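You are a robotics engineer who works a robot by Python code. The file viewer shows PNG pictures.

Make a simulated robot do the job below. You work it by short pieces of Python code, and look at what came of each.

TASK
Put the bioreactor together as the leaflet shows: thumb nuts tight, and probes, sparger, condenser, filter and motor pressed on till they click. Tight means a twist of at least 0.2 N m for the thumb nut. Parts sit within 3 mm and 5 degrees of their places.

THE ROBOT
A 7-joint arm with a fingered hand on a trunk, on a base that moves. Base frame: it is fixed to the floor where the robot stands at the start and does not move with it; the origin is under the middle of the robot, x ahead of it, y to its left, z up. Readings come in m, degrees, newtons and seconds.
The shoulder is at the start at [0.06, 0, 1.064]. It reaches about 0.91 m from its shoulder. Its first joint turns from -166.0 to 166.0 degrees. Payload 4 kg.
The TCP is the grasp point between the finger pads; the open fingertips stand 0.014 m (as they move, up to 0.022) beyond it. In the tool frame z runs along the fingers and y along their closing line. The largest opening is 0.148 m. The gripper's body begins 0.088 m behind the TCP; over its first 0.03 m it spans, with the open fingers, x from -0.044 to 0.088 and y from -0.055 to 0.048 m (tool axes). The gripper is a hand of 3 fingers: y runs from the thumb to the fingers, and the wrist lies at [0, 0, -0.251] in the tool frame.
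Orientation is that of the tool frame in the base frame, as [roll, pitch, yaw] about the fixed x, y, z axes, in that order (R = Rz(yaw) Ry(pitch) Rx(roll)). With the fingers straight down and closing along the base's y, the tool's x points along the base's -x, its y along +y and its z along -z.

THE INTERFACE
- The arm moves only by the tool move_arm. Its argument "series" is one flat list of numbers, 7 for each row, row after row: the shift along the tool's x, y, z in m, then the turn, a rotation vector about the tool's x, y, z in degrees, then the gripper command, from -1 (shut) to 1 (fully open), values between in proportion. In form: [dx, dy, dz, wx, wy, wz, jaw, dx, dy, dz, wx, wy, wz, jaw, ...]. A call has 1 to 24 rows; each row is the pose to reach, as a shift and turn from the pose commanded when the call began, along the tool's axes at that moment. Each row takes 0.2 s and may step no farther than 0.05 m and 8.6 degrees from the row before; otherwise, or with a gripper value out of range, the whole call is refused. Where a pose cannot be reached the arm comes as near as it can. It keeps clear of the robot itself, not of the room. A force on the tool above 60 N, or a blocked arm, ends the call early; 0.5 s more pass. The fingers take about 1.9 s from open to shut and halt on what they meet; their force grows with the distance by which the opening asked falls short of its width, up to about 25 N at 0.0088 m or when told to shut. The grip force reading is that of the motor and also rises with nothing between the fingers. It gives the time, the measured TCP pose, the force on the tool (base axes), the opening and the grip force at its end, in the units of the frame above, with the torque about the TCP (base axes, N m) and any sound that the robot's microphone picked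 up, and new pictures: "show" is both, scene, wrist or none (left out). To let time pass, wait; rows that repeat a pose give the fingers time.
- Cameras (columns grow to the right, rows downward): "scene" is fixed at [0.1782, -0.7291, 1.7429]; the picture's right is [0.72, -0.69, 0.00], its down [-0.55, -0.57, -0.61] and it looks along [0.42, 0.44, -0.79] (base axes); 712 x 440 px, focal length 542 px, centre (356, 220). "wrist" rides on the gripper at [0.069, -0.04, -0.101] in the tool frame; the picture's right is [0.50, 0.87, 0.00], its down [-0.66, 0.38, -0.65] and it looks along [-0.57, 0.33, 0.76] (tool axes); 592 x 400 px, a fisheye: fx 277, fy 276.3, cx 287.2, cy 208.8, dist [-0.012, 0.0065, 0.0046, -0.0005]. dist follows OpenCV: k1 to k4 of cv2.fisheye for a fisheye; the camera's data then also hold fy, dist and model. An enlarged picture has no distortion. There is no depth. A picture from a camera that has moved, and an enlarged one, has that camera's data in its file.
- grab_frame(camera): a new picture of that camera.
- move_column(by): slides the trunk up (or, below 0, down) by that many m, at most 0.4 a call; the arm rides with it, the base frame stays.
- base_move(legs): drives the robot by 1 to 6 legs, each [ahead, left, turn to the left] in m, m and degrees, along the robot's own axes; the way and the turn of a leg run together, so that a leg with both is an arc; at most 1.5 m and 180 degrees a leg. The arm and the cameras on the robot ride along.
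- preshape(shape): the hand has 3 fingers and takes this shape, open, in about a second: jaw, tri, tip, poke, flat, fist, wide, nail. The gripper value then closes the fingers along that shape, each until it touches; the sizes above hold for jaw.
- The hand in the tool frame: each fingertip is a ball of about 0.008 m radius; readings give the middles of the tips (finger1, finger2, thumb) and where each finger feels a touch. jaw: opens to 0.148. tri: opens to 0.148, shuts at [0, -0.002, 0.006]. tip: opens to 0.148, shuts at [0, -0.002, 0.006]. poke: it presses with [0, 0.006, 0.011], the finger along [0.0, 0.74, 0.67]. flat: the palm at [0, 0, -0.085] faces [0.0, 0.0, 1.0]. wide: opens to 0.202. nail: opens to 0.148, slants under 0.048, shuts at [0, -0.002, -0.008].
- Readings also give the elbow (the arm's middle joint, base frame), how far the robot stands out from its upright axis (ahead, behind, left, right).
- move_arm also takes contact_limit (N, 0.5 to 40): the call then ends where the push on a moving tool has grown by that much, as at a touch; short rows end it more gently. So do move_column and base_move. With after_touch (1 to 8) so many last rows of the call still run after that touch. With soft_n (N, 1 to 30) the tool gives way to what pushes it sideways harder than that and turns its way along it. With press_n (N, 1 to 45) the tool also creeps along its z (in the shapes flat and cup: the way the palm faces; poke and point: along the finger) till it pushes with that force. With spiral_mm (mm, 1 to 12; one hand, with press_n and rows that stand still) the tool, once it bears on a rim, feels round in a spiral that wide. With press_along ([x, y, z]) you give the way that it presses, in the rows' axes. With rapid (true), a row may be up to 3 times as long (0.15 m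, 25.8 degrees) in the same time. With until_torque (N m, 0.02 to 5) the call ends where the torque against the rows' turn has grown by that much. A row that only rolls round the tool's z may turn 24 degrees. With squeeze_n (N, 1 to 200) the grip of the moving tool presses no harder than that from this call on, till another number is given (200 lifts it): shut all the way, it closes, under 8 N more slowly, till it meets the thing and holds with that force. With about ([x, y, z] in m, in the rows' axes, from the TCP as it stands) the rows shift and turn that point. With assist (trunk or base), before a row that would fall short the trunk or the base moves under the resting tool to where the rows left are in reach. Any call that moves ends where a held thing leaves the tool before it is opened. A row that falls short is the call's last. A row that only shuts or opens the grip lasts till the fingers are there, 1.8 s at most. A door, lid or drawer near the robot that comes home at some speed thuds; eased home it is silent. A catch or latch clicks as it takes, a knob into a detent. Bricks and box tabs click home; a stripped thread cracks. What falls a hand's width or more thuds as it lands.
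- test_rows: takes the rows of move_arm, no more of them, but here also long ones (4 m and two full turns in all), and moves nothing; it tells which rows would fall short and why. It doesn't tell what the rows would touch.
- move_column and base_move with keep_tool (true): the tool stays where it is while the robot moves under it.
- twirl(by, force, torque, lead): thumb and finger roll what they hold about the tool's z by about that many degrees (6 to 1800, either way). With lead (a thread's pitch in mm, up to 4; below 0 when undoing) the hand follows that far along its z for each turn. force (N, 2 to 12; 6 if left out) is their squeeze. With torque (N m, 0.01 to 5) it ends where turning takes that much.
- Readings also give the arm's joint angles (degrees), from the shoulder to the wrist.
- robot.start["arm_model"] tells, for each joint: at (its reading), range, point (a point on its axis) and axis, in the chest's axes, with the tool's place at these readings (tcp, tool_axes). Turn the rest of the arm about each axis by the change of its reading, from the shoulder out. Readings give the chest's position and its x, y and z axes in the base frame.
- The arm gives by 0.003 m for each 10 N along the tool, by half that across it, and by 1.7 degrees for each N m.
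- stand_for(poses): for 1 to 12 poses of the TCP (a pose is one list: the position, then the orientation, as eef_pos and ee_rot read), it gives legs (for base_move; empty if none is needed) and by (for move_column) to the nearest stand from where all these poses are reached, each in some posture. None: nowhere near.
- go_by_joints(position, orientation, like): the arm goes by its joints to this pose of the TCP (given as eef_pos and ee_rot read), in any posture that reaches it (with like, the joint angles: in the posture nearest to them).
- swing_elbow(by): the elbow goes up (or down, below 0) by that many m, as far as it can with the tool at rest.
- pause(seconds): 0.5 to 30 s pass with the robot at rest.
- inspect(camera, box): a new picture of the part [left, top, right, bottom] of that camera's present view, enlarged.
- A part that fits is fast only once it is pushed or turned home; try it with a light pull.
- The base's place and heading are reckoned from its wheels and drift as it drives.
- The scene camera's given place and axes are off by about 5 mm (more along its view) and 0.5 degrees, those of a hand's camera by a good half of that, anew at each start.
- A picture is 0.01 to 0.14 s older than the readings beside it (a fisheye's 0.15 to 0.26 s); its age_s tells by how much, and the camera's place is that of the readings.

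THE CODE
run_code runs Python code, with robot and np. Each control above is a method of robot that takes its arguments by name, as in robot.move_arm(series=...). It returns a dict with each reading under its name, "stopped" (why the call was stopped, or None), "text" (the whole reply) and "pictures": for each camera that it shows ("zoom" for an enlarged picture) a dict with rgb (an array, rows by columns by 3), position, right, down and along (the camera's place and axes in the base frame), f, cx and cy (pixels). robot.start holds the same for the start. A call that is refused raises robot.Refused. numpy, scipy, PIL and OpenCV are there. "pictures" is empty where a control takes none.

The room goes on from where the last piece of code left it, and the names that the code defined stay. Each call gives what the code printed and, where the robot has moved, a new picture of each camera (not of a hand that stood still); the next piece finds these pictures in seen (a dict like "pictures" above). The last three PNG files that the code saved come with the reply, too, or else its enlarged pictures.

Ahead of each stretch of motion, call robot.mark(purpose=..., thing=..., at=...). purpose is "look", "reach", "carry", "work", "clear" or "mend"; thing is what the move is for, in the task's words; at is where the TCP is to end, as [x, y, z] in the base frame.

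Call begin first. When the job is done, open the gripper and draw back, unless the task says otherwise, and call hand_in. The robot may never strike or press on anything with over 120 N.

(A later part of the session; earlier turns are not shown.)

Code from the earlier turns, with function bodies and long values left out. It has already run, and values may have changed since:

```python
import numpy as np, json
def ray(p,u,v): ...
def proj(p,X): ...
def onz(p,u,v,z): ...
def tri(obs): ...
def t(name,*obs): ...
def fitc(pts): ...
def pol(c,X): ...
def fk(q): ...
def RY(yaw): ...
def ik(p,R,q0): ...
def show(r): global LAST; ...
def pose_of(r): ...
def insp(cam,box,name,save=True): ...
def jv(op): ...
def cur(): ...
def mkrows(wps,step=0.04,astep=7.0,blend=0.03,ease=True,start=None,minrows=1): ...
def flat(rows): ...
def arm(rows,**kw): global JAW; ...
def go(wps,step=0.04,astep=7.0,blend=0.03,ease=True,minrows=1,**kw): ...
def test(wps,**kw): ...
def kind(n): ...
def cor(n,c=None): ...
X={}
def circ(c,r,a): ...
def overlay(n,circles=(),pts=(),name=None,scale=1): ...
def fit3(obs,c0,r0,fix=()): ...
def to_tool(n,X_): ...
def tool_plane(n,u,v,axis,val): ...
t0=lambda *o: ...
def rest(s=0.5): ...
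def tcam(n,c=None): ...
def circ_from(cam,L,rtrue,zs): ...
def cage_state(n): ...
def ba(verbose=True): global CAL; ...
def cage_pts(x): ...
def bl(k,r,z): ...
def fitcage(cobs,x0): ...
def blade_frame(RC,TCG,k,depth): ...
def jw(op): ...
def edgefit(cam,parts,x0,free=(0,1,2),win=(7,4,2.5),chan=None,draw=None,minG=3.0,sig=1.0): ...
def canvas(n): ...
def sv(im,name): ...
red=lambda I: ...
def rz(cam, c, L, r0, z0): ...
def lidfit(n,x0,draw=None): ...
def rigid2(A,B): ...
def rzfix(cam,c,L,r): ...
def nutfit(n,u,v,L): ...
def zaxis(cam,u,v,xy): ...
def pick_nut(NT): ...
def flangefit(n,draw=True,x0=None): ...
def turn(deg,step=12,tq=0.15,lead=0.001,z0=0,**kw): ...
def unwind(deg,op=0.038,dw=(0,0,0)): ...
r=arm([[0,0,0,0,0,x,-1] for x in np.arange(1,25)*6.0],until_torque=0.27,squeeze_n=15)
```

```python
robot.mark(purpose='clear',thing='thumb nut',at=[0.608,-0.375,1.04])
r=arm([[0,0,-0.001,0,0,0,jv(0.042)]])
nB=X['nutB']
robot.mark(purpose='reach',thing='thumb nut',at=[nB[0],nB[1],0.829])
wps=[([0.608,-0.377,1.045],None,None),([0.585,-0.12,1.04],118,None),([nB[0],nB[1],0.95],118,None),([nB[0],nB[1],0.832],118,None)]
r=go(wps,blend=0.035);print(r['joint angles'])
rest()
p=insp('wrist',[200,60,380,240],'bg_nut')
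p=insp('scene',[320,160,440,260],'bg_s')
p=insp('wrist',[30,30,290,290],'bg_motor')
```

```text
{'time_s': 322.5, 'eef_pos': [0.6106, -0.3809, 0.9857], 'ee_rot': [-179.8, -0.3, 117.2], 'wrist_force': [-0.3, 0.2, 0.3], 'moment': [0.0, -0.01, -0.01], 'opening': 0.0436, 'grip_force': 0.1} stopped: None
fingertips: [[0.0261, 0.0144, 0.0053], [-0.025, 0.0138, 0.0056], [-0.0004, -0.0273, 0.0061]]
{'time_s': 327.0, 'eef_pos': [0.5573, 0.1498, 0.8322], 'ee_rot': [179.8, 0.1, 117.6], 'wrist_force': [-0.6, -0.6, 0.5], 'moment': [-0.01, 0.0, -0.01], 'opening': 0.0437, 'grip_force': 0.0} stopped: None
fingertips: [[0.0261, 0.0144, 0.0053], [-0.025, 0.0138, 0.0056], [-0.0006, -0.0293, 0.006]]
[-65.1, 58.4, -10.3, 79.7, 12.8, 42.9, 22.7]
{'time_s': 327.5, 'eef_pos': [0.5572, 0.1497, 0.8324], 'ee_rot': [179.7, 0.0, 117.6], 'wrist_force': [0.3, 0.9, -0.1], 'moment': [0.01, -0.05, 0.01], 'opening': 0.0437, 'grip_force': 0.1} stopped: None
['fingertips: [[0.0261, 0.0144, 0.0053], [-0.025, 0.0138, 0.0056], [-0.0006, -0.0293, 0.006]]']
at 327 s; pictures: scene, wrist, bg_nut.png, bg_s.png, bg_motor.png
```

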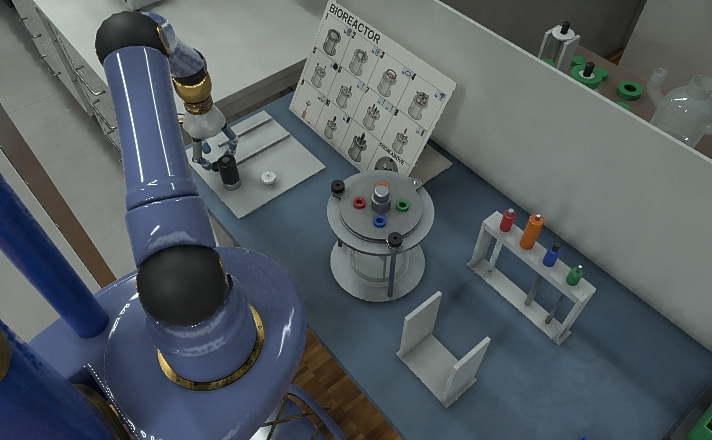

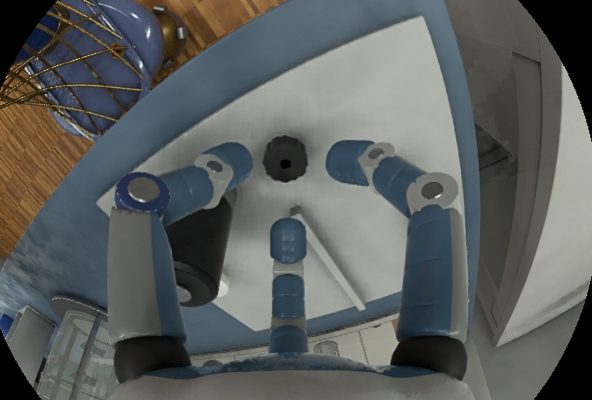

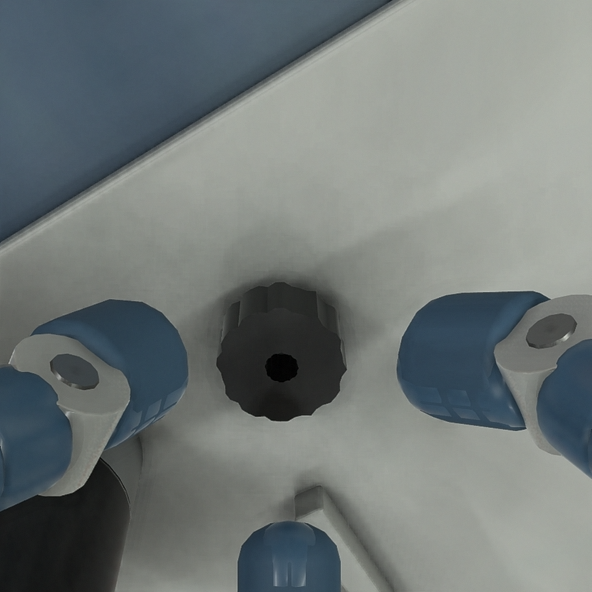

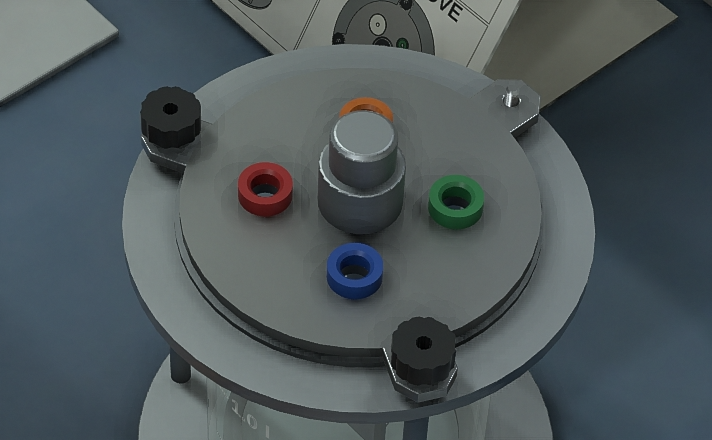

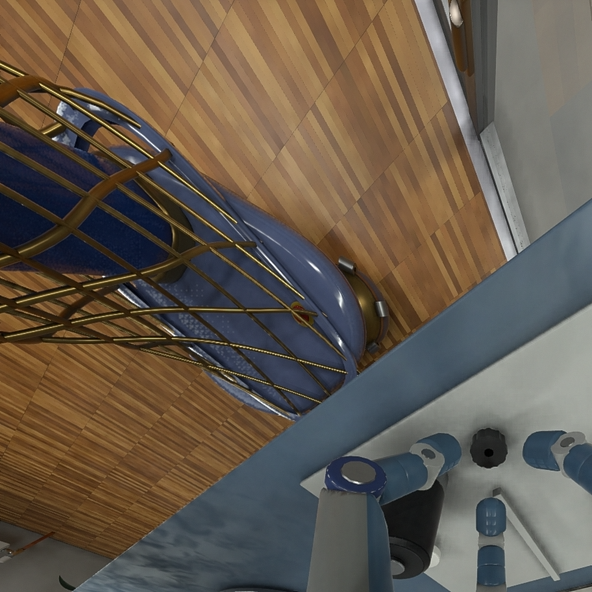

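```python
NT=nutfit('bg_nut',282,367,[(216,362),(347,369),(277,421),(312,414),(245,411),(342,393)]);print(NT,to_tool('bg_nut',X['nutB']))
zt=0.5*(NT[2]+to_tool('bg_nut',X['nutB'])[2]);NT=onz(tcam('bg_nut'),282,367,zt)
robot.mark(purpose='reach',thing='thumb nut',at=[nB[0],nB[1],0.802])
pick_nut(NT)
s=X['stud2'];tgt=np.array([s[0],s[1],1.015])
robot.mark(purpose='carry',thing='thumb nut',at=list(tgt))
r=go([([nB[0],nB[1],0.905],None,None),([0.65,-0.05,1.04],170,None),([s[0],s[1]+0.02,1.045],205,None),(tgt,205,None)],blend=0.03);print(r['joint angles'])
rest()
p=insp('wrist',[200,70,380,250],'bh_nut')
p=insp('wrist',[180,20,540,300],'bh_big',0);fc=flangefit('bh_big')
```

```text
[ 0.0004 -0.0013  0.0323] [-0.0001  0.0003  0.0329]
{'time_s': 328.7, 'eef_pos': [0.5583, 0.1486, 0.8033], 'ee_rot': [179.8, 0.1, 117.6], 'wrist_force': [0.0, -0.3, 0.1], 'moment': [0.01, -0.01, 0.0], 'opening': 0.0362, 'grip_force': 0.1} stopped: None
fingertips: [[0.0188, 0.0117, 0.0035], [-0.0185, 0.011, 0.0045], [0.0002, -0.0234, 0.0048]]
{'time_s': 329.8, 'eef_pos': [0.5584, 0.1487, 0.8028], 'ee_rot': [179.8, 0.1, 117.6], 'wrist_force': [0.0, -0.2, 0.5], 'moment': [-0.03, 0.01, 0.03], 'opening': 0.0207, 'grip_force': 8.0} stopped: None
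mean force: [-0.07, -0.03, 0.15] | fingertips: [[0.0166, 0.0089, 0.0058], [-0.0159, 0.0089, 0.006], [0.0003, -0.0187, 0.006]] | touch: [[0.0104, 0.0054, 0.006], [-0.0096, 0.0071, 0.0061], [0.0003, -0.0122, 0.0059]]
{'time_s': 334.1, 'eef_pos': [0.7436, -0.3087, 1.0147], 'ee_rot': [179.7, -0.2, -154.7], 'wrist_force': [0.1, 0.5, 0.3], 'moment': [0.01, 0.04, -0.03], 'opening': 0.0207, 'grip_force': 8.0} stopped: None
fingertips: [[0.0159, 0.0077, 0.0059], [-0.015, 0.0092, 0.0053], [0.0003, -0.0187, 0.006]] | touch: [[0.0105, 0.0058, 0.0055], [-0.0093, 0.0073, 0.0065], [0.001, -0.0133, 0.0056]]
[-3.4, 28.0, -2.8, 98.4, 1.9, 54.0, -115.4]
{'time_s': 334.6, 'eef_pos': [0.7438, -0.3084, 1.0147], 'ee_rot': [179.7, -0.2, -154.7], 'wrist_force': [0.1, 0.5, -0.4], 'moment': [-0.01, 0.0, -0.01], 'opening': 0.0207, 'grip_force': 8.2} stopped: None
['fingertips: [[0.0159, 0.0077, 0.0059], [-0.015, 0.0092, 0.0053], [0.0003, -0.0187, 0.006]]', 'touch: [[0.0111, 0.0058, 0.0055], [-0.0096, 0.0063, 0.0065], [0.0007, -0.0128, 0.0062]]']
flange (array([0.0802, 0.042 , 0.0602, 0.    , 0.    , 0.    ]), 0.26, 94) expected [0.0798 0.0439 0.0582]
at 335 s; pictures: scene, wrist, bh_nut.png, fit.png
```

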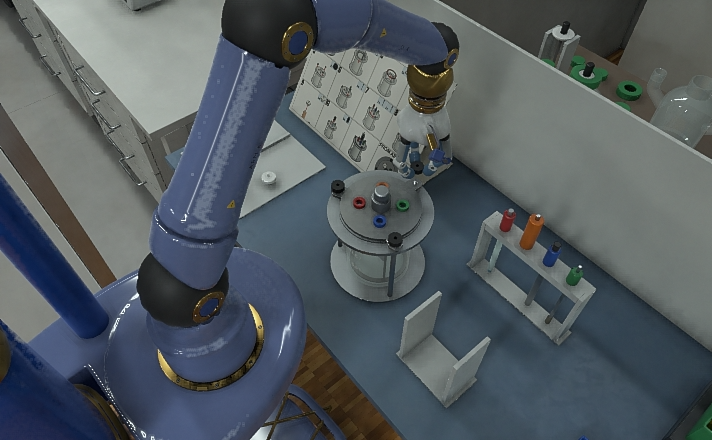

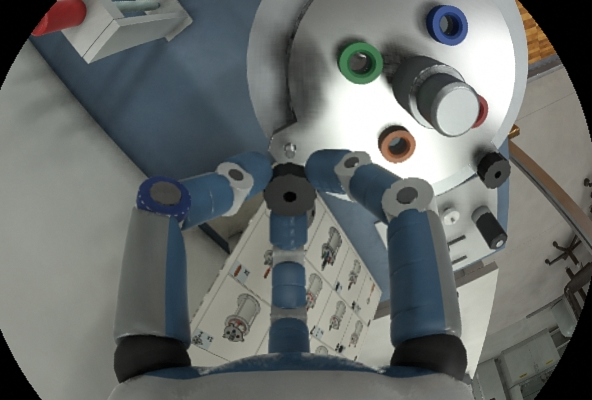

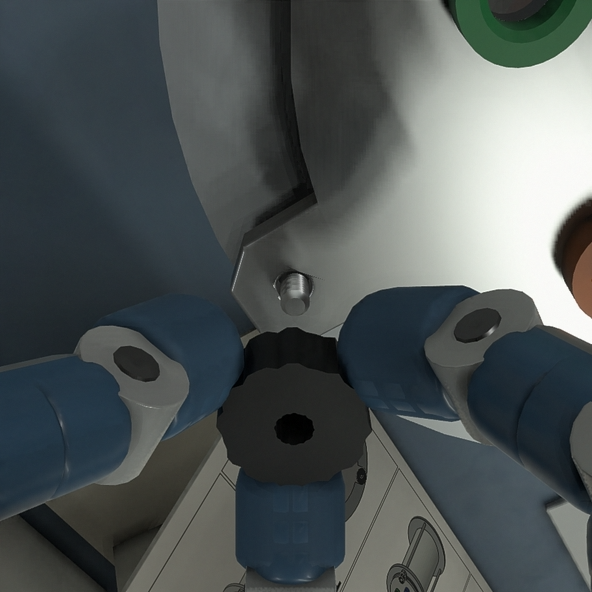

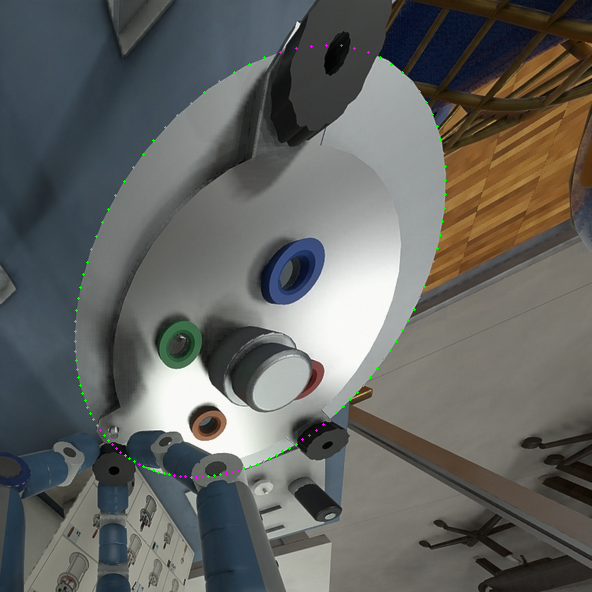

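```python
cam=tcam('bh_nut')
NT=nutfit('bh_nut',295,429,[(217,421),(371,419),(221,450),(367,449),(290,485),(326,482)]);print('nut',NT,onz(cam,295,429,0.003))
ST=onz(cam,296,305,fc[2]-0.0189);print('stud',ST)
ang=np.radians(205.3+3.4);SF=fc[:2]+0.088*np.array([np.cos(ang),np.sin(ang)]);print('by flange',SF)
NT=onz(cam,295,429,0.5*(NT[2]+0.003))
d=0.6*ST[:2]+0.4*SF-NT[:2];print(d)
robot.mark(purpose='carry',thing='thumb nut',at=[s[0],s[1],0.99])
r=arm([[d[0],d[1],z,0,0,0,-1] for z in (0.005,0.010,0.014,0.018,0.020,0.022,0.023,0.024,0.025,0.026,0.027,0.028,0.029,0.030)],contact_limit=3)
rest()
p=insp('wrist',[180,20,540,300],'bi_big',0);fc=flangefit('bi_big',False);print('stud by flange',fc[:2]+0.088*np.array([np.cos(ang),np.sin(ang)]))
p=insp('wrist',[200,70,380,250],'bi_nut')
```

```text
nut [0.0006 0.0012 0.0034] [0.0009 0.0011 0.003 ]
stud [0.0026 0.0007 0.0413]
by flange [ 0.003  -0.0003]
[ 0.002  -0.0009]
{'time_s': 336.6, 'eef_pos': [0.7411, -0.3091, 0.9935], 'ee_rot': [179.7, -0.2, -154.8], 'wrist_force': [-0.1, -1.6, -0.4], 'moment': [-0.02, 0.0, 0.01], 'opening': 0.0211, 'grip_force': 8.3} stopped: stopped in row 8: the force on the tool changed by as much as was asked; the commanded pose now lies on the row's line, as far along as the tool got
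fingertips: [[0.0158, 0.0087, 0.0059], [-0.015, 0.0092, 0.0053], [-0.0004, -0.0178, 0.005]] | touch: [[0.011, 0.0053, 0.0059], [-0.0101, 0.0069, 0.0065], [0.0009, -0.0134, 0.0044]] | stopped in row 8: the force on the tool changed by as much as was asked; the commanded pose now lies on the row's line, as far along as the tool got
{'time_s': 337.1, 'eef_pos': [0.7411, -0.3091, 0.9935], 'ee_rot': [179.9, -0.1, -154.8], 'wrist_force': [0.1, -1.5, 0.0], 'moment': [-0.03, 0.0, -0.01], 'opening': 0.0215, 'grip_force': 8.3} stopped: None
['fingertips: [[0.0158, 0.0087, 0.0059], [-0.0149, 0.0081, 0.0065], [-0.0004, -0.0178, 0.005]]', 'touch: [[0.0109, 0.0059, 0.0061], [-0.01, 0.0068, 0.006], [0.0013, -0.0129, 0.005]]']
flange (array([0.0782, 0.042 , 0.0372, 0.    , 0.    , 0.    ]), 0.26, 96) expected [0.0773 0.0435 0.0367]
stud by flange [ 0.001  -0.0003]
at 337 s; pictures: scene, wrist, bi_nut.png
```

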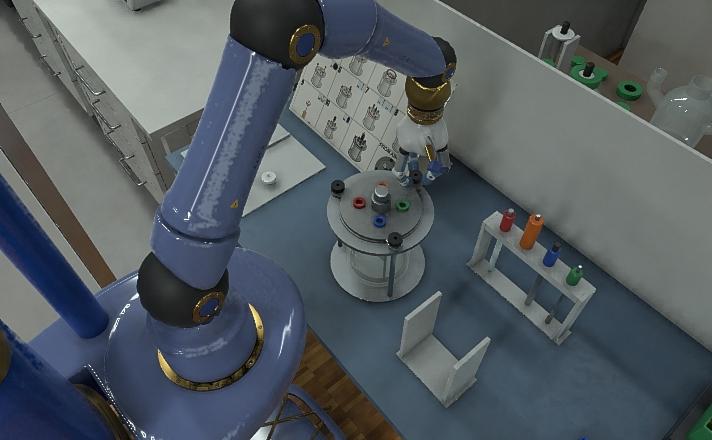

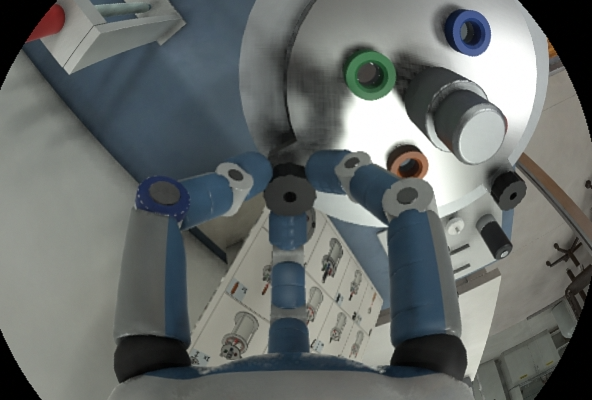

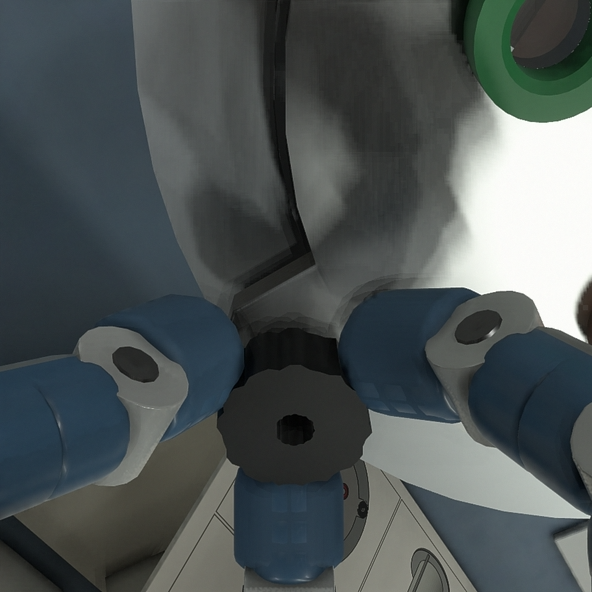

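```python
robot.mark(purpose='work',thing='thumb nut',at=[0.7411,-0.3098,0.989])
r=arm([[0.0002,-0.0009,0,0,0,x,-1] for x in (2,8,16,26,38,50,62,74)],press_n=4,squeeze_n=10);print(r['joint angles'])
rest()
p=insp('wrist',[100,0,520,280],'bj_big',0);fc=flangefit('bj_big',False)
p=insp('wrist',[200,70,380,250],'bj_nut')
p=insp('scene',[385,145,450,205],'bj_s')
```

```text
{'time_s': 339.2, 'eef_pos': [0.7401, -0.3091, 0.9891], 'ee_rot': [180.0, -0.3, 130.9], 'wrist_force': [-0.8, -2.4, 4.0], 'moment': [-0.02, -0.05, 0.04], 'opening': 0.0228, 'grip_force': 10.1} stopped: None
fingertips: [[0.0149, 0.0079, 0.0046], [-0.015, 0.0084, 0.0055], [-0.0004, -0.0178, 0.005]] | touch: [[0.0111, 0.0055, 0.0049], [-0.01, 0.0068, 0.0054], [0.0, -0.0128, 0.0049]]
[-14.7, 31.0, -17.8, 100.5, 12.1, 50.6, -49.4]
{'time_s': 339.7, 'eef_pos': [0.7401, -0.3091, 0.9891], 'ee_rot': [180.0, -0.3, 130.9], 'wrist_force': [-0.2, -0.7, 2.9], 'moment': [0.01, 0.02, 0.04], 'opening': 0.0228, 'grip_force': 9.8} stopped: None
['fingertips: [[0.0149, 0.0079, 0.0046], [-0.015, 0.0084, 0.0055], [-0.0004, -0.0178, 0.005]]', 'touch: [[0.0113, 0.0053, 0.0051], [-0.0098, 0.0074, 0.0044], [0.0004, -0.0131, 0.0047]]']
flange (array([ 0.0617, -0.0626,  0.0331,  0.    ,  0.    ,  0.    ]), 0.13, 53) expected [ 0.062  -0.0619  0.0324]
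at 340 s; pictures: scene, wrist, bj_nut.png, bj_s.png
```

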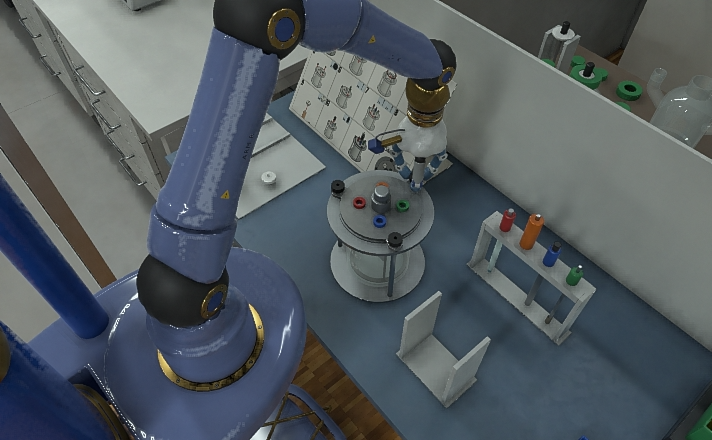

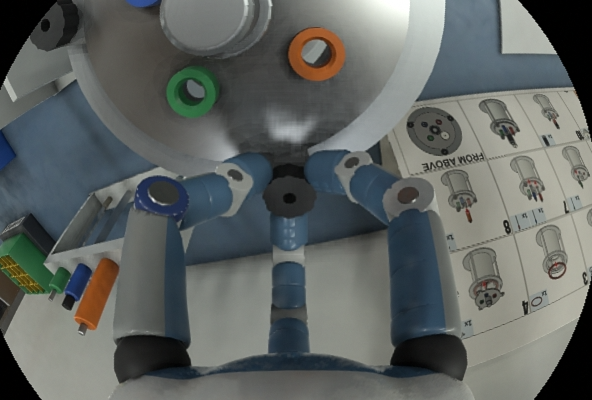

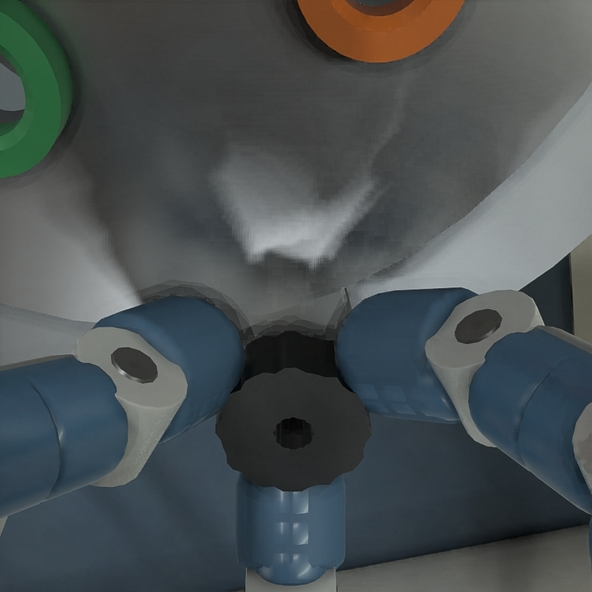

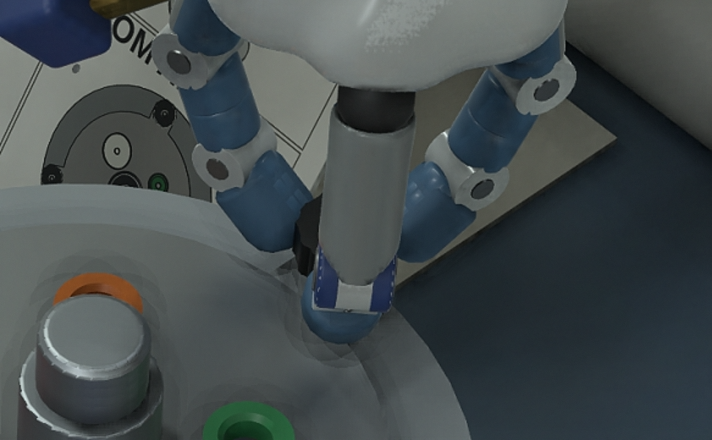

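```python
robot.mark(purpose='work',thing='thumb nut',at=[0.7401,-0.3091,0.987])
tot=74
r=turn(225,step=17,z0=-0.0008,lead=0.0008);tot+=225
for k in range(4):
    if r['stopped']: break
    unwind(310)
    r=turn(310,step=18 if k<3 else 13,lead=0.0007,tq=0.15);tot+=310
print(tot)
rest()
p=insp('scene',[320,160,440,260],'bk_s')
```

```text
{'time_s': 342.9, 'eef_pos': [0.7419, -0.3093, 0.9889], 'ee_rot': [179.9, 0.1, -94.0], 'wrist_force': [0.8, 0.3, 2.4], 'moment': [0.02, -0.01, 0.03], 'opening': 0.022, 'grip_force': 10.0} stopped: None
fingertips: [[0.0149, 0.0079, 0.0046], [-0.0151, 0.009, 0.0062], [-0.0004, -0.0178, 0.005]] | touch: [[0.0099, 0.0062, 0.0047], [-0.0104, 0.0067, 0.0056], [0.0, -0.0121, 0.0044]]
[-46.2, 50.2, -66.7, 100.6, 51.0, 65.5, 146.8]
{'time_s': 349.0, 'eef_pos': [0.7414, -0.3099, 0.9872], 'ee_rot': [179.7, -0.4, -143.9], 'wrist_force': [-0.8, 0.8, 0.1], 'moment': [0.02, 0.0, -0.02], 'opening': 0.0227, 'grip_force': 6.8} stopped: None
fingertips: [[0.016, 0.0087, 0.0058], [-0.0151, 0.009, 0.0062], [-0.0004, -0.0178, 0.005]] | touch: [[0.0107, 0.0071, 0.0059], [-0.011, 0.0059, 0.0062], [-0.0009, -0.0132, 0.0049]]
[0.2, 30.3, 1.9, 100.2, -1.2, 50.0, -123.8]
{'time_s': 353.1, 'eef_pos': [0.742, -0.3088, 0.9864], 'ee_rot': [180.0, 0.2, -93.8], 'wrist_force': [-0.9, -1.2, 0.2], 'moment': [0.0, -0.01, 0.05], 'opening': 0.0223, 'grip_force': 7.3} stopped: None
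fingertips: [[0.0154, 0.009, 0.0057], [-0.0161, 0.0094, 0.0054], [-0.0004, -0.0178, 0.005]] | touch: [[0.0101, 0.008, 0.0049], [-0.0112, 0.0055, 0.0056], [-0.0024, -0.0118, 0.0049]]
[-46.0, 50.1, -66.5, 100.7, 51.0, 65.3, 146.8]
{'time_s': 358.8, 'eef_pos': [0.7419, -0.3083, 0.9864], 'ee_rot': [179.8, -0.2, -143.7], 'wrist_force': [-1.8, -0.6, 0.6], 'moment': [0.02, -0.01, -0.02], 'opening': 0.0216, 'grip_force': 10.0} stopped: None
fingertips: [[0.0163, 0.0089, 0.0066], [-0.0145, 0.0096, 0.0047], [-0.0004, -0.0178, 0.005]] | touch: [[0.011, 0.0077, 0.0062], [-0.0107, 0.0062, 0.0056], [-0.0008, -0.0119, 0.0052]]
[0.1, 30.3, 1.7, 100.4, -1.1, 49.6, -124.2]
{'time_s': 362.9, 'eef_pos': [0.7418, -0.3088, 0.9861], 'ee_rot': [-180.0, 0.0, -93.8], 'wrist_force': [-0.2, 0.8, 0.1], 'moment': [-0.02, 0.0, 0.05], 'opening': 0.0213, 'grip_force': 6.4} stopped: None
fingertips: [[0.0147, 0.0102, 0.0057], [-0.0156, 0.0089, 0.0068], [0.0001, -0.0166, 0.0052]] | touch: [[0.0104, 0.0066, 0.006], [-0.0115, 0.006, 0.0064], [-0.0014, -0.0119, 0.0046]]
[-46.0, 49.9, -66.1, 100.9, 50.7, 64.8, 146.8]
{'time_s': 368.6, 'eef_pos': [0.7396, -0.3091, 0.9862], 'ee_rot': [-179.9, -0.2, -143.9], 'wrist_force': [-1.1, 0.6, -1.0], 'moment': [0.0, 0.0, 0.01], 'opening': 0.0196, 'grip_force': 9.8} stopped: None
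fingertips: [[0.0159, 0.0088, 0.0059], [-0.0156, 0.0089, 0.0068], [-0.0002, -0.0169, 0.0052]] | touch: [[0.0105, 0.0058, 0.0063], [-0.011, 0.0062, 0.0059], [-0.0015, -0.0116, 0.0058]]
[0.7, 30.1, 2.7, 100.8, -2.0, 49.3, -123.2]
{'time_s': 372.7, 'eef_pos': [0.7406, -0.3079, 0.9859], 'ee_rot': [179.9, 0.2, -94.1], 'wrist_force': [-0.7, -0.9, 0.1], 'moment': [-0.01, 0.01, 0.02], 'opening': 0.018, 'grip_force': 10.1} stopped: None
fingertips: [[0.0129, 0.0099, 0.006], [-0.014, 0.0085, 0.0069], [0.0001, -0.0159, 0.0047]] | touch: [[0.0108, 0.0054, 0.0057], [-0.0104, 0.0053, 0.0055], [-0.001, -0.0125, 0.0054]]
[-46.4, 50.6, -67.0, 101.0, 51.7, 65.5, 146.5]
{'time_s': 378.6, 'eef_pos': [0.7407, -0.3088, 0.9864], 'ee_rot': [-180.0, 0.0, -143.6], 'wrist_force': [-0.1, 0.8, 0.2], 'moment': [-0.01, 0.0, -0.02], 'opening': 0.0224, 'grip_force': 7.6} stopped: None
fingertips: [[0.0151, 0.0105, 0.005], [-0.0158, 0.0088, 0.0046], [-0.0004, -0.0164, 0.0046]] | touch: [[0.0126, 0.0062, 0.0049], [-0.0112, 0.0057, 0.0045], [0.0007, -0.0124, 0.0052]]
[-0.1, 30.1, 1.6, 100.7, -1.2, 49.1, -124.0]
{'time_s': 383.9, 'eef_pos': [0.7415, -0.3072, 0.9865], 'ee_rot': [179.6, 0.1, -93.6], 'wrist_force': [-0.4, 3.2, 1.1], 'moment': [-0.01, 0.03, 0.13], 'opening': 0.0188, 'grip_force': 10.0} stopped: None
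fingertips: [[0.0146, 0.0062, 0.0052], [-0.0119, 0.0075, 0.0036], [0.0007, -0.0152, 0.0046]] | touch: [[0.0118, 0.005, 0.0054], [-0.0092, 0.0061, 0.0031], [0.0003, -0.0123, 0.0054]]
[-46.2, 50.8, -66.8, 100.3, 51.2, 65.9, 146.7]
1539
{'time_s': 384.4, 'eef_pos': [0.7415, -0.3074, 0.9867], 'ee_rot': [179.6, 0.0, -93.6], 'wrist_force': [0.2, 3.1, 0.8], 'moment': [-0.03, 0.01, 0.11], 'opening': 0.0189, 'grip_force': 9.9} stopped: None
['fingertips: [[0.0143, 0.0062, 0.0048], [-0.0135, 0.0076, 0.004], [0.0007, -0.0152, 0.0046]]', 'touch: [[0.0123, 0.0056, 0.0046], [-0.0099, 0.006, 0.0046], [0.001, -0.012, 0.0049]]']
at 384 s; pictures: scene, wrist, bk_s.png
```

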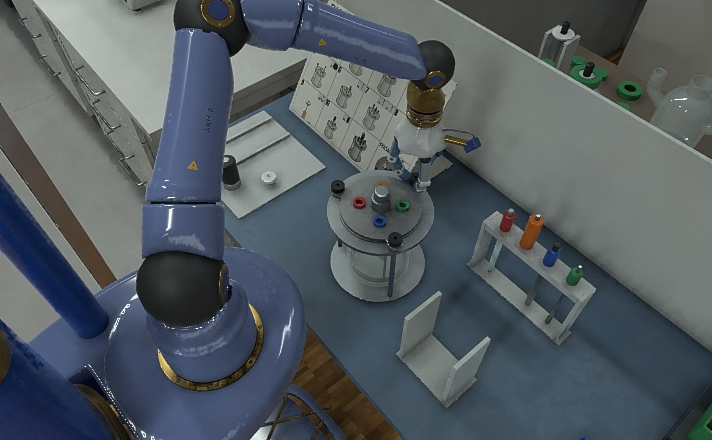

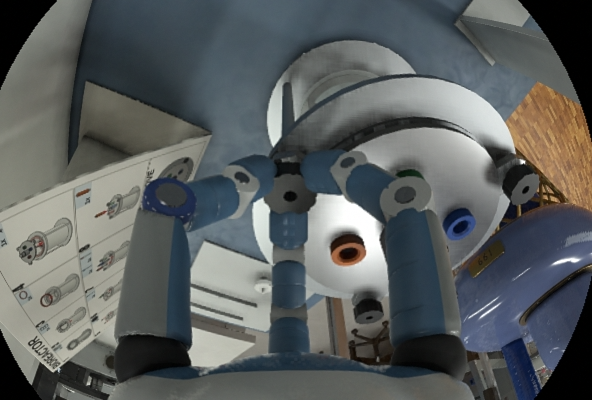

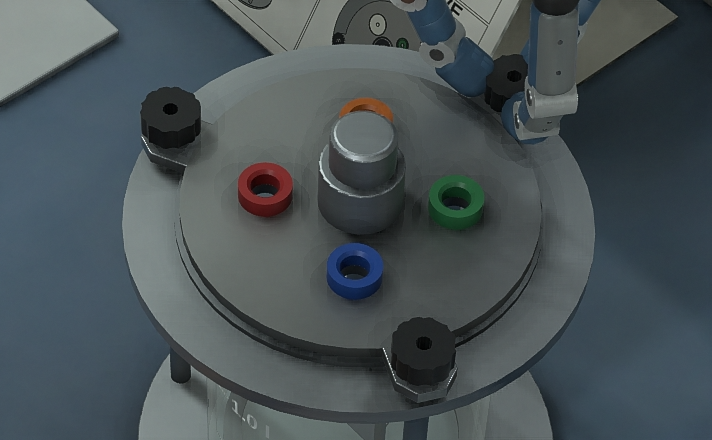

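```python
unwind(300,dw=(0,0.0003,0.0008))
r=arm([[0,0,0,0,0,x,-1] for x in np.arange(1,25)*5.0],until_torque=0.3,squeeze_n=16);print(r['joint angles'])
rest(0.8)
```

```text
{'time_s': 390.3, 'eef_pos': [0.7405, -0.3089, 0.9862], 'ee_rot': [179.7, 0.0, -153.9], 'wrist_force': [-0.6, -0.2, 0.0], 'moment': [0.02, 0.03, -0.01], 'opening': 0.0189, 'grip_force': 7.9} stopped: None
fingertips: [[0.0147, 0.0082, 0.0056], [-0.0141, 0.0085, 0.0057], [0.0002, -0.0171, 0.0051]] | touch: [[0.0109, 0.0067, 0.006], [-0.0111, 0.006, 0.0065], [-0.0011, -0.0117, 0.0048]]
[-0.9, 30.2, 0.3, 100.7, 0.0, 49.2, -114.9]
{'time_s': 396.5, 'eef_pos': [0.7424, -0.3064, 0.9863], 'ee_rot': [-180.0, 0.0, 138.4], 'wrist_force': [1.6, 2.5, -0.3], 'moment': [0.02, 0.01, 0.28], 'opening': 0.0188, 'grip_force': 16.1} stopped: stopped in row 15: the torque grew by the amount asked; the commanded pose is now the measured one
fingertips: [[0.014, 0.0077, 0.0058], [-0.0123, 0.0087, 0.0055], [-0.0002, -0.0177, 0.006]] | touch: [[0.0102, 0.0039, 0.0059], [-0.0107, 0.0054, 0.004], [0.001, -0.0143, 0.0057]] | stopped in row 15: the torque grew by the amount asked; the commanded pose is now the measured one
[-13.6, 31.1, -15.9, 100.4, 10.6, 49.9, -55.4]
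{'time_s': 397.3, 'eef_pos': [0.7424, -0.3064, 0.9863], 'ee_rot': [-180.0, 0.0, 138.4], 'wrist_force': [1.9, 2.1, 1.0], 'moment': [-0.01, -0.04, 0.24], 'opening': 0.0188, 'grip_force': 15.8} stopped: None
['fingertips: [[0.014, 0.0077, 0.0058], [-0.0123, 0.0087, 0.0055], [-0.0002, -0.0177, 0.006]]', 'touch: [[0.011, 0.0043, 0.0055], [-0.0099, 0.0053, 0.0048], [0.0008, -0.0149, 0.0062]]']
at 397 s; pictures: scene, wrist
```

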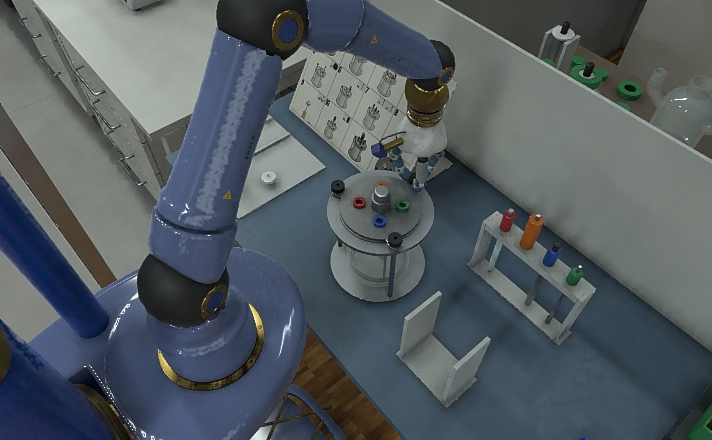

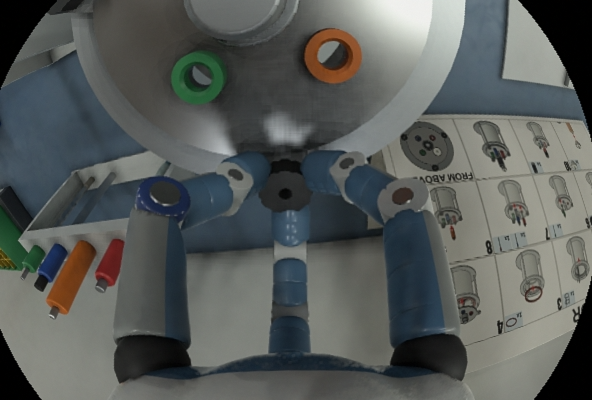

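```python
r=arm([[0,0,0,0,0,x,-1] for x in np.arange(1,7)*5.0],until_torque=0.15,squeeze_n=20);print(r['joint angles'])
M=[rest(0.5)['moment'][2] for _ in range(2)];print(M)
```

```text
{'time_s': 398.9, 'eef_pos': [0.743, -0.3075, 0.987], 'ee_rot': [-179.8, 0.1, 117.7], 'wrist_force': [1.0, -0.8, 0.3], 'moment': [-0.07, 0.06, 0.33], 'opening': 0.0186, 'grip_force': 20.4} stopped: stopped in row 5: the torque grew by the amount asked; the commanded pose is now the measured one
fingertips: [[0.0129, 0.0063, 0.0047], [-0.0107, 0.0081, 0.0046], [0.0, -0.0195, 0.0058]] | touch: [[0.0111, 0.0046, 0.005], [-0.0092, 0.005, 0.0043], [0.0007, -0.0148, 0.0062]] | stopped in row 5: the torque grew by the amount asked; the commanded pose is now the measured one
[-16.8, 31.9, -20.2, 100.1, 13.4, 50.5, -36.9]
{'time_s': 399.4, 'eef_pos': [0.743, -0.3075, 0.987], 'ee_rot': [-179.8, 0.1, 117.7], 'wrist_force': [0.2, -0.1, 0.3], 'moment': [-0.01, 0.04, 0.37], 'opening': 0.0186, 'grip_force': 20.0} stopped: None
['fingertips: [[0.0129, 0.0063, 0.0047], [-0.0107, 0.0081, 0.0046], [0.0, -0.0195, 0.0058]]', 'touch: [[0.0114, 0.0041, 0.0053], [-0.009, 0.0046, 0.0049], [0.0011, -0.015, 0.0057]]']
{'time_s': 400.0, 'eef_pos': [0.743, -0.3075, 0.987], 'ee_rot': [-179.8, 0.1, 117.7], 'wrist_force': [0.7, -0.8, 0.0], 'moment': [0.03, 0.04, 0.37], 'opening': 0.0186, 'grip_force': 20.0} stopped: None
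['fingertips: [[0.0129, 0.0063, 0.0047], [-0.0107, 0.0081, 0.0046], [0.0, -0.0195, 0.0058]]', 'touch: [[0.0104, 0.0039, 0.0051], [-0.0092, 0.0046, 0.0047], [0.0007, -0.0142, 0.0068]]']
[0.37, 0.37]
at 400 s; pictures: scene, wrist
```

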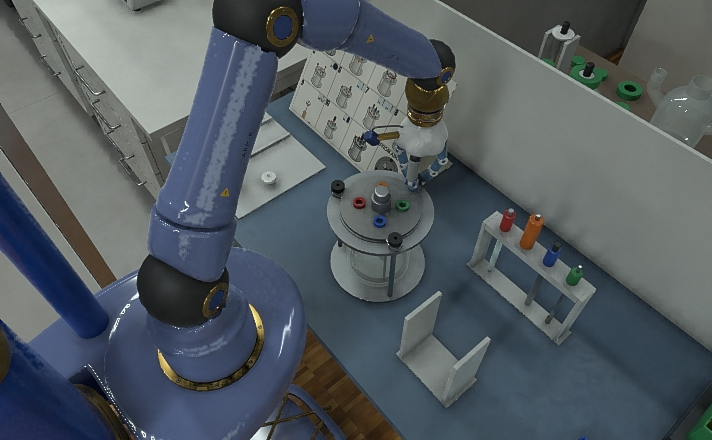

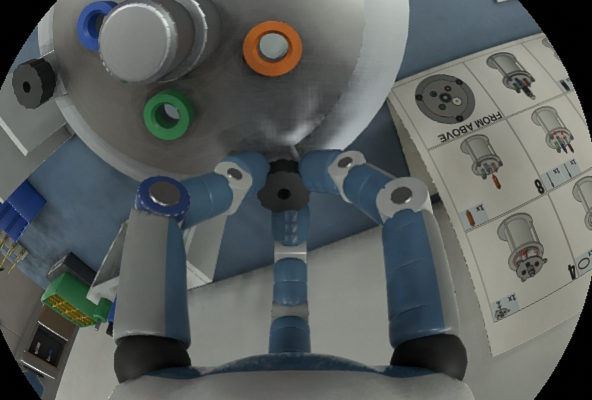

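```python
robot.mark(purpose='clear',thing='thumb nut',at=[0.74,-0.305,1.03])
r=arm([[0,0,-0.001,0,0,0,jv(0.042)]])
robot.mark(purpose='reach',thing='thumb nut',at=[0.6213,-0.2215,1.008])
r=go([([0.741,-0.306,1.035],None,None),([0.6213,-0.2215,1.035],195,None),([0.6213,-0.2215,1.008],195,None)],step=0.03,astep=8,blend=0.02);print(r['joint angles'])
rest()
p=insp('wrist',[200,70,380,250],'bl_nut')
```

```text
{'time_s': 401.2, 'eef_pos': [0.7429, -0.3084, 0.9879], 'ee_rot': [-179.8, 0.1, 117.3], 'wrist_force': [-0.4, 0.2, -0.9], 'moment': [0.02, -0.02, 0.05], 'opening': 0.044, 'grip_force': 0.2} stopped: None
fingertips: [[0.0252, 0.0139, 0.0064], [-0.0246, 0.0153, 0.006], [-0.0008, -0.029, 0.0054]]
{'time_s': 404.5, 'eef_pos': [0.6209, -0.2213, 1.008], 'ee_rot': [-179.9, 0.4, -165.4], 'wrist_force': [-0.9, -0.2, -0.1], 'moment': [0.03, 0.0, 0.01], 'opening': 0.0435, 'grip_force': 0.1} stopped: None
fingertips: [[0.0252, 0.0139, 0.0064], [-0.0246, 0.0153, 0.006], [0.0003, -0.0294, 0.0059]]
[-19.0, 13.1, -3.5, 123.5, 1.0, 43.1, -89.7]
{'time_s': 405.0, 'eef_pos': [0.621, -0.2213, 1.0081], 'ee_rot': [-179.9, 0.4, -165.5], 'wrist_force': [-0.9, -0.5, 0.1], 'moment': [0.01, -0.02, 0.03], 'opening': 0.0435, 'grip_force': 0.0} stopped: None
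['fingertips: [[0.0252, 0.0139, 0.0064], [-0.0246, 0.0153, 0.006], [0.0003, -0.0294, 0.0059]]']
at 405 s; pictures: scene, wrist, bl_nut.png
```

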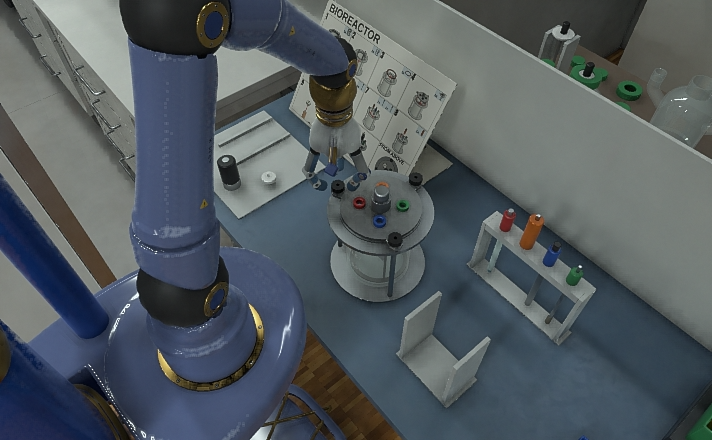

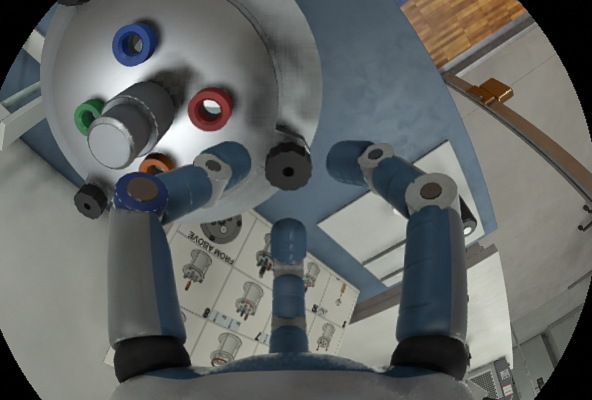

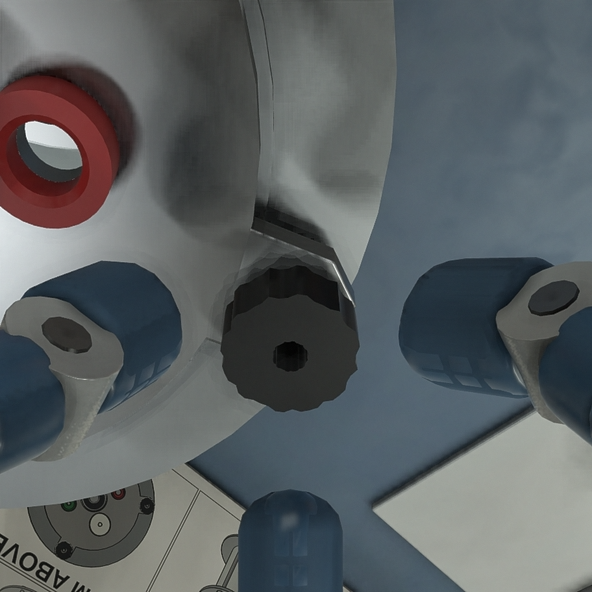

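```python
NT=nutfit('bl_nut',290,356,[(221,346),(359,346),(223,372),(357,372),(283,411),(312,410)]);print(NT)
def retighten(NT,tq=0.34):
    dx,dy,dz=NT[0]-0.0005,NT[1],NT[2]-0.0028
    arm([[dx*s,dy*s,dz*z,0,0,0,jv(o)] for s,z,o in ((1,0.4,0.043),(1,0.85,0.040),(1,1,0.036))]+[[dx,dy,dz,0,0,0,-1]],squeeze_n=18)
    r=arm([[0,0,0,0,0,x,-1] for x in np.arange(1,25)*5.0],until_torque=tq);print(r['joint angles'])
    M=[rest(0.5)['moment'][2] for _ in range(2)];print(M)
robot.mark(purpose='work',thing='thumb nut',at=[0.6213,-0.2215,0.9865])
retighten(onz(tcam('bl_nut'),290,356,0.0243))
```

```text
[ 0.0013 -0.      0.0239]
{'time_s': 407.4, 'eef_pos': [0.6209, -0.222, 0.9851], 'ee_rot': [-179.8, 0.4, -165.4], 'wrist_force': [2.9, -1.7, -0.3], 'moment': [-0.03, -0.02, 0.03], 'opening': 0.0219, 'grip_force': 18.2} stopped: None
fingertips: [[0.0158, 0.01, 0.0044], [-0.014, 0.0076, 0.0055], [-0.0004, -0.0165, 0.0055]] | touch: [[0.0124, 0.0084, 0.0047], [-0.0088, 0.006, 0.0057], [0.002, -0.0117, 0.0061]]
{'time_s': 414.4, 'eef_pos': [0.6227, -0.2234, 0.9851], 'ee_rot': [-179.9, 0.1, 107.3], 'wrist_force': [2.8, -2.1, 0.3], 'moment': [-0.05, 0.01, 0.32], 'opening': 0.0204, 'grip_force': 17.9} stopped: stopped in row 19: the torque grew by the amount asked; the commanded pose is now the measured one
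fingertips: [[0.0159, 0.0045, 0.0028], [-0.009, 0.0101, 0.0039], [-0.0001, -0.0163, 0.005]] | touch: [[0.0113, 0.0038, 0.0027], [-0.0074, 0.0072, 0.0037], [0.0008, -0.0145, 0.0055]] | stopped in row 19: the torque grew by the amount asked; the commanded pose is now the measured one
[-34.0, 17.0, -20.7, 124.1, 9.0, 40.3, -10.0]
{'time_s': 414.9, 'eef_pos': [0.6227, -0.2234, 0.9851], 'ee_rot': [-179.9, 0.1, 107.3], 'wrist_force': [3.6, -2.7, -0.9], 'moment': [-0.07, 0.05, 0.31], 'opening': 0.0206, 'grip_force': 17.7} stopped: None
['fingertips: [[0.0159, 0.0045, 0.0028], [-0.009, 0.0101, 0.0039], [-0.0001, -0.0163, 0.005]]', 'touch: [[0.0116, 0.0042, 0.0033], [-0.0084, 0.0066, 0.0036], [0.0003, -0.0142, 0.0051]]']
{'time_s': 415.4, 'eef_pos': [0.6227, -0.2234, 0.985], 'ee_rot': [-179.9, 0.1, 107.3], 'wrist_force': [2.9, -2.2, 0.3], 'moment': [-0.03, 0.03, 0.33], 'opening': 0.0206, 'grip_force': 17.8} stopped: None
['fingertips: [[0.0159, 0.0045, 0.0028], [-0.009, 0.0101, 0.0039], [-0.0001, -0.0163, 0.005]]', 'touch: [[0.0125, 0.0033, 0.0019], [-0.0086, 0.0077, 0.0031], [0.0009, -0.0145, 0.005]]']
[0.31, 0.33]
at 415 s; pictures: scene, wrist
```

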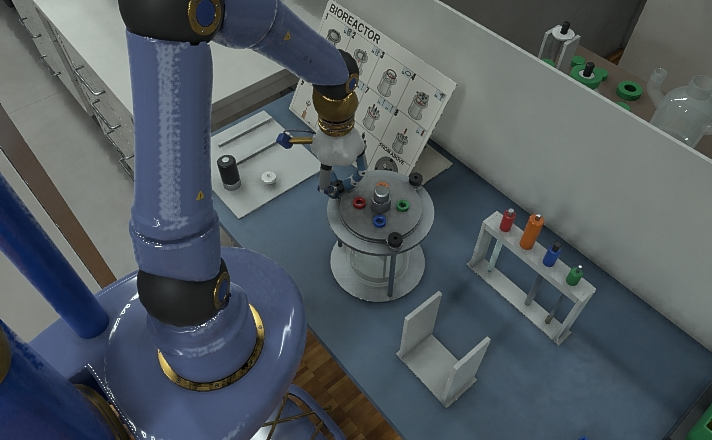

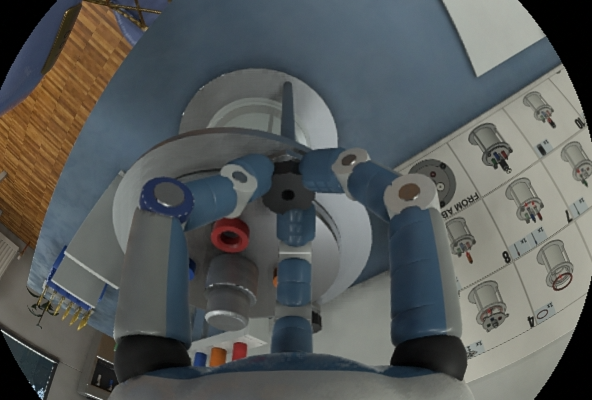

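```python
robot.mark(purpose='clear',thing='thumb nut',at=[0.62,-0.225,1.03])
r=arm([[0,0,-0.001,0,0,0,jv(0.042)]])
robot.mark(purpose='reach',thing='thumb nut',at=[0.611,-0.381,1.008])
r=go([([0.620,-0.223,1.035],None,None),([0.595,-0.30,1.037],150,None),([0.611,-0.381,1.035],190,None),([0.611,-0.381,1.008],190,None)],step=0.03,astep=8,blend=0.02);print(r['joint angles'])
rest()
p=insp('wrist',[200,70,380,250],'bm_nut')
```

```text
{'time_s': 416.7, 'eef_pos': [0.6203, -0.2223, 0.9866], 'ee_rot': [-180.0, 0.1, 106.7], 'wrist_force': [0.1, -0.5, 0.3], 'moment': [-0.02, -0.02, -0.02], 'opening': 0.0423, 'grip_force': 0.1} stopped: None
fingertips: [[0.0247, 0.0132, 0.0059], [-0.0258, 0.015, 0.0063], [0.0002, -0.0287, 0.0063]]
{'time_s': 420.1, 'eef_pos': [0.6124, -0.3808, 1.0079], 'ee_rot': [179.9, 0.1, -170.1], 'wrist_force': [0.1, 0.2, 0.3], 'moment': [-0.01, -0.05, 0.03], 'opening': 0.042, 'grip_force': 0.1} stopped: None
fingertips: [[0.0251, 0.0136, 0.0062], [-0.0253, 0.0145, 0.0057], [0.0002, -0.0287, 0.0063]]
[-10.1, 11.6, -22.3, 126.4, 6.7, 42.9, -116.7]
{'time_s': 420.6, 'eef_pos': [0.6122, -0.3807, 1.0081], 'ee_rot': [179.9, 0.1, -170.2], 'wrist_force': [-0.8, -0.5, -0.3], 'moment': [-0.02, 0.05, 0.01], 'opening': 0.042, 'grip_force': 0.2} stopped: None
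['fingertips: [[0.0251, 0.0136, 0.0062], [-0.0253, 0.0145, 0.0057], [0.0002, -0.0287, 0.0063]]']
at 421 s; pictures: scene, wrist, bm_nut.png
```

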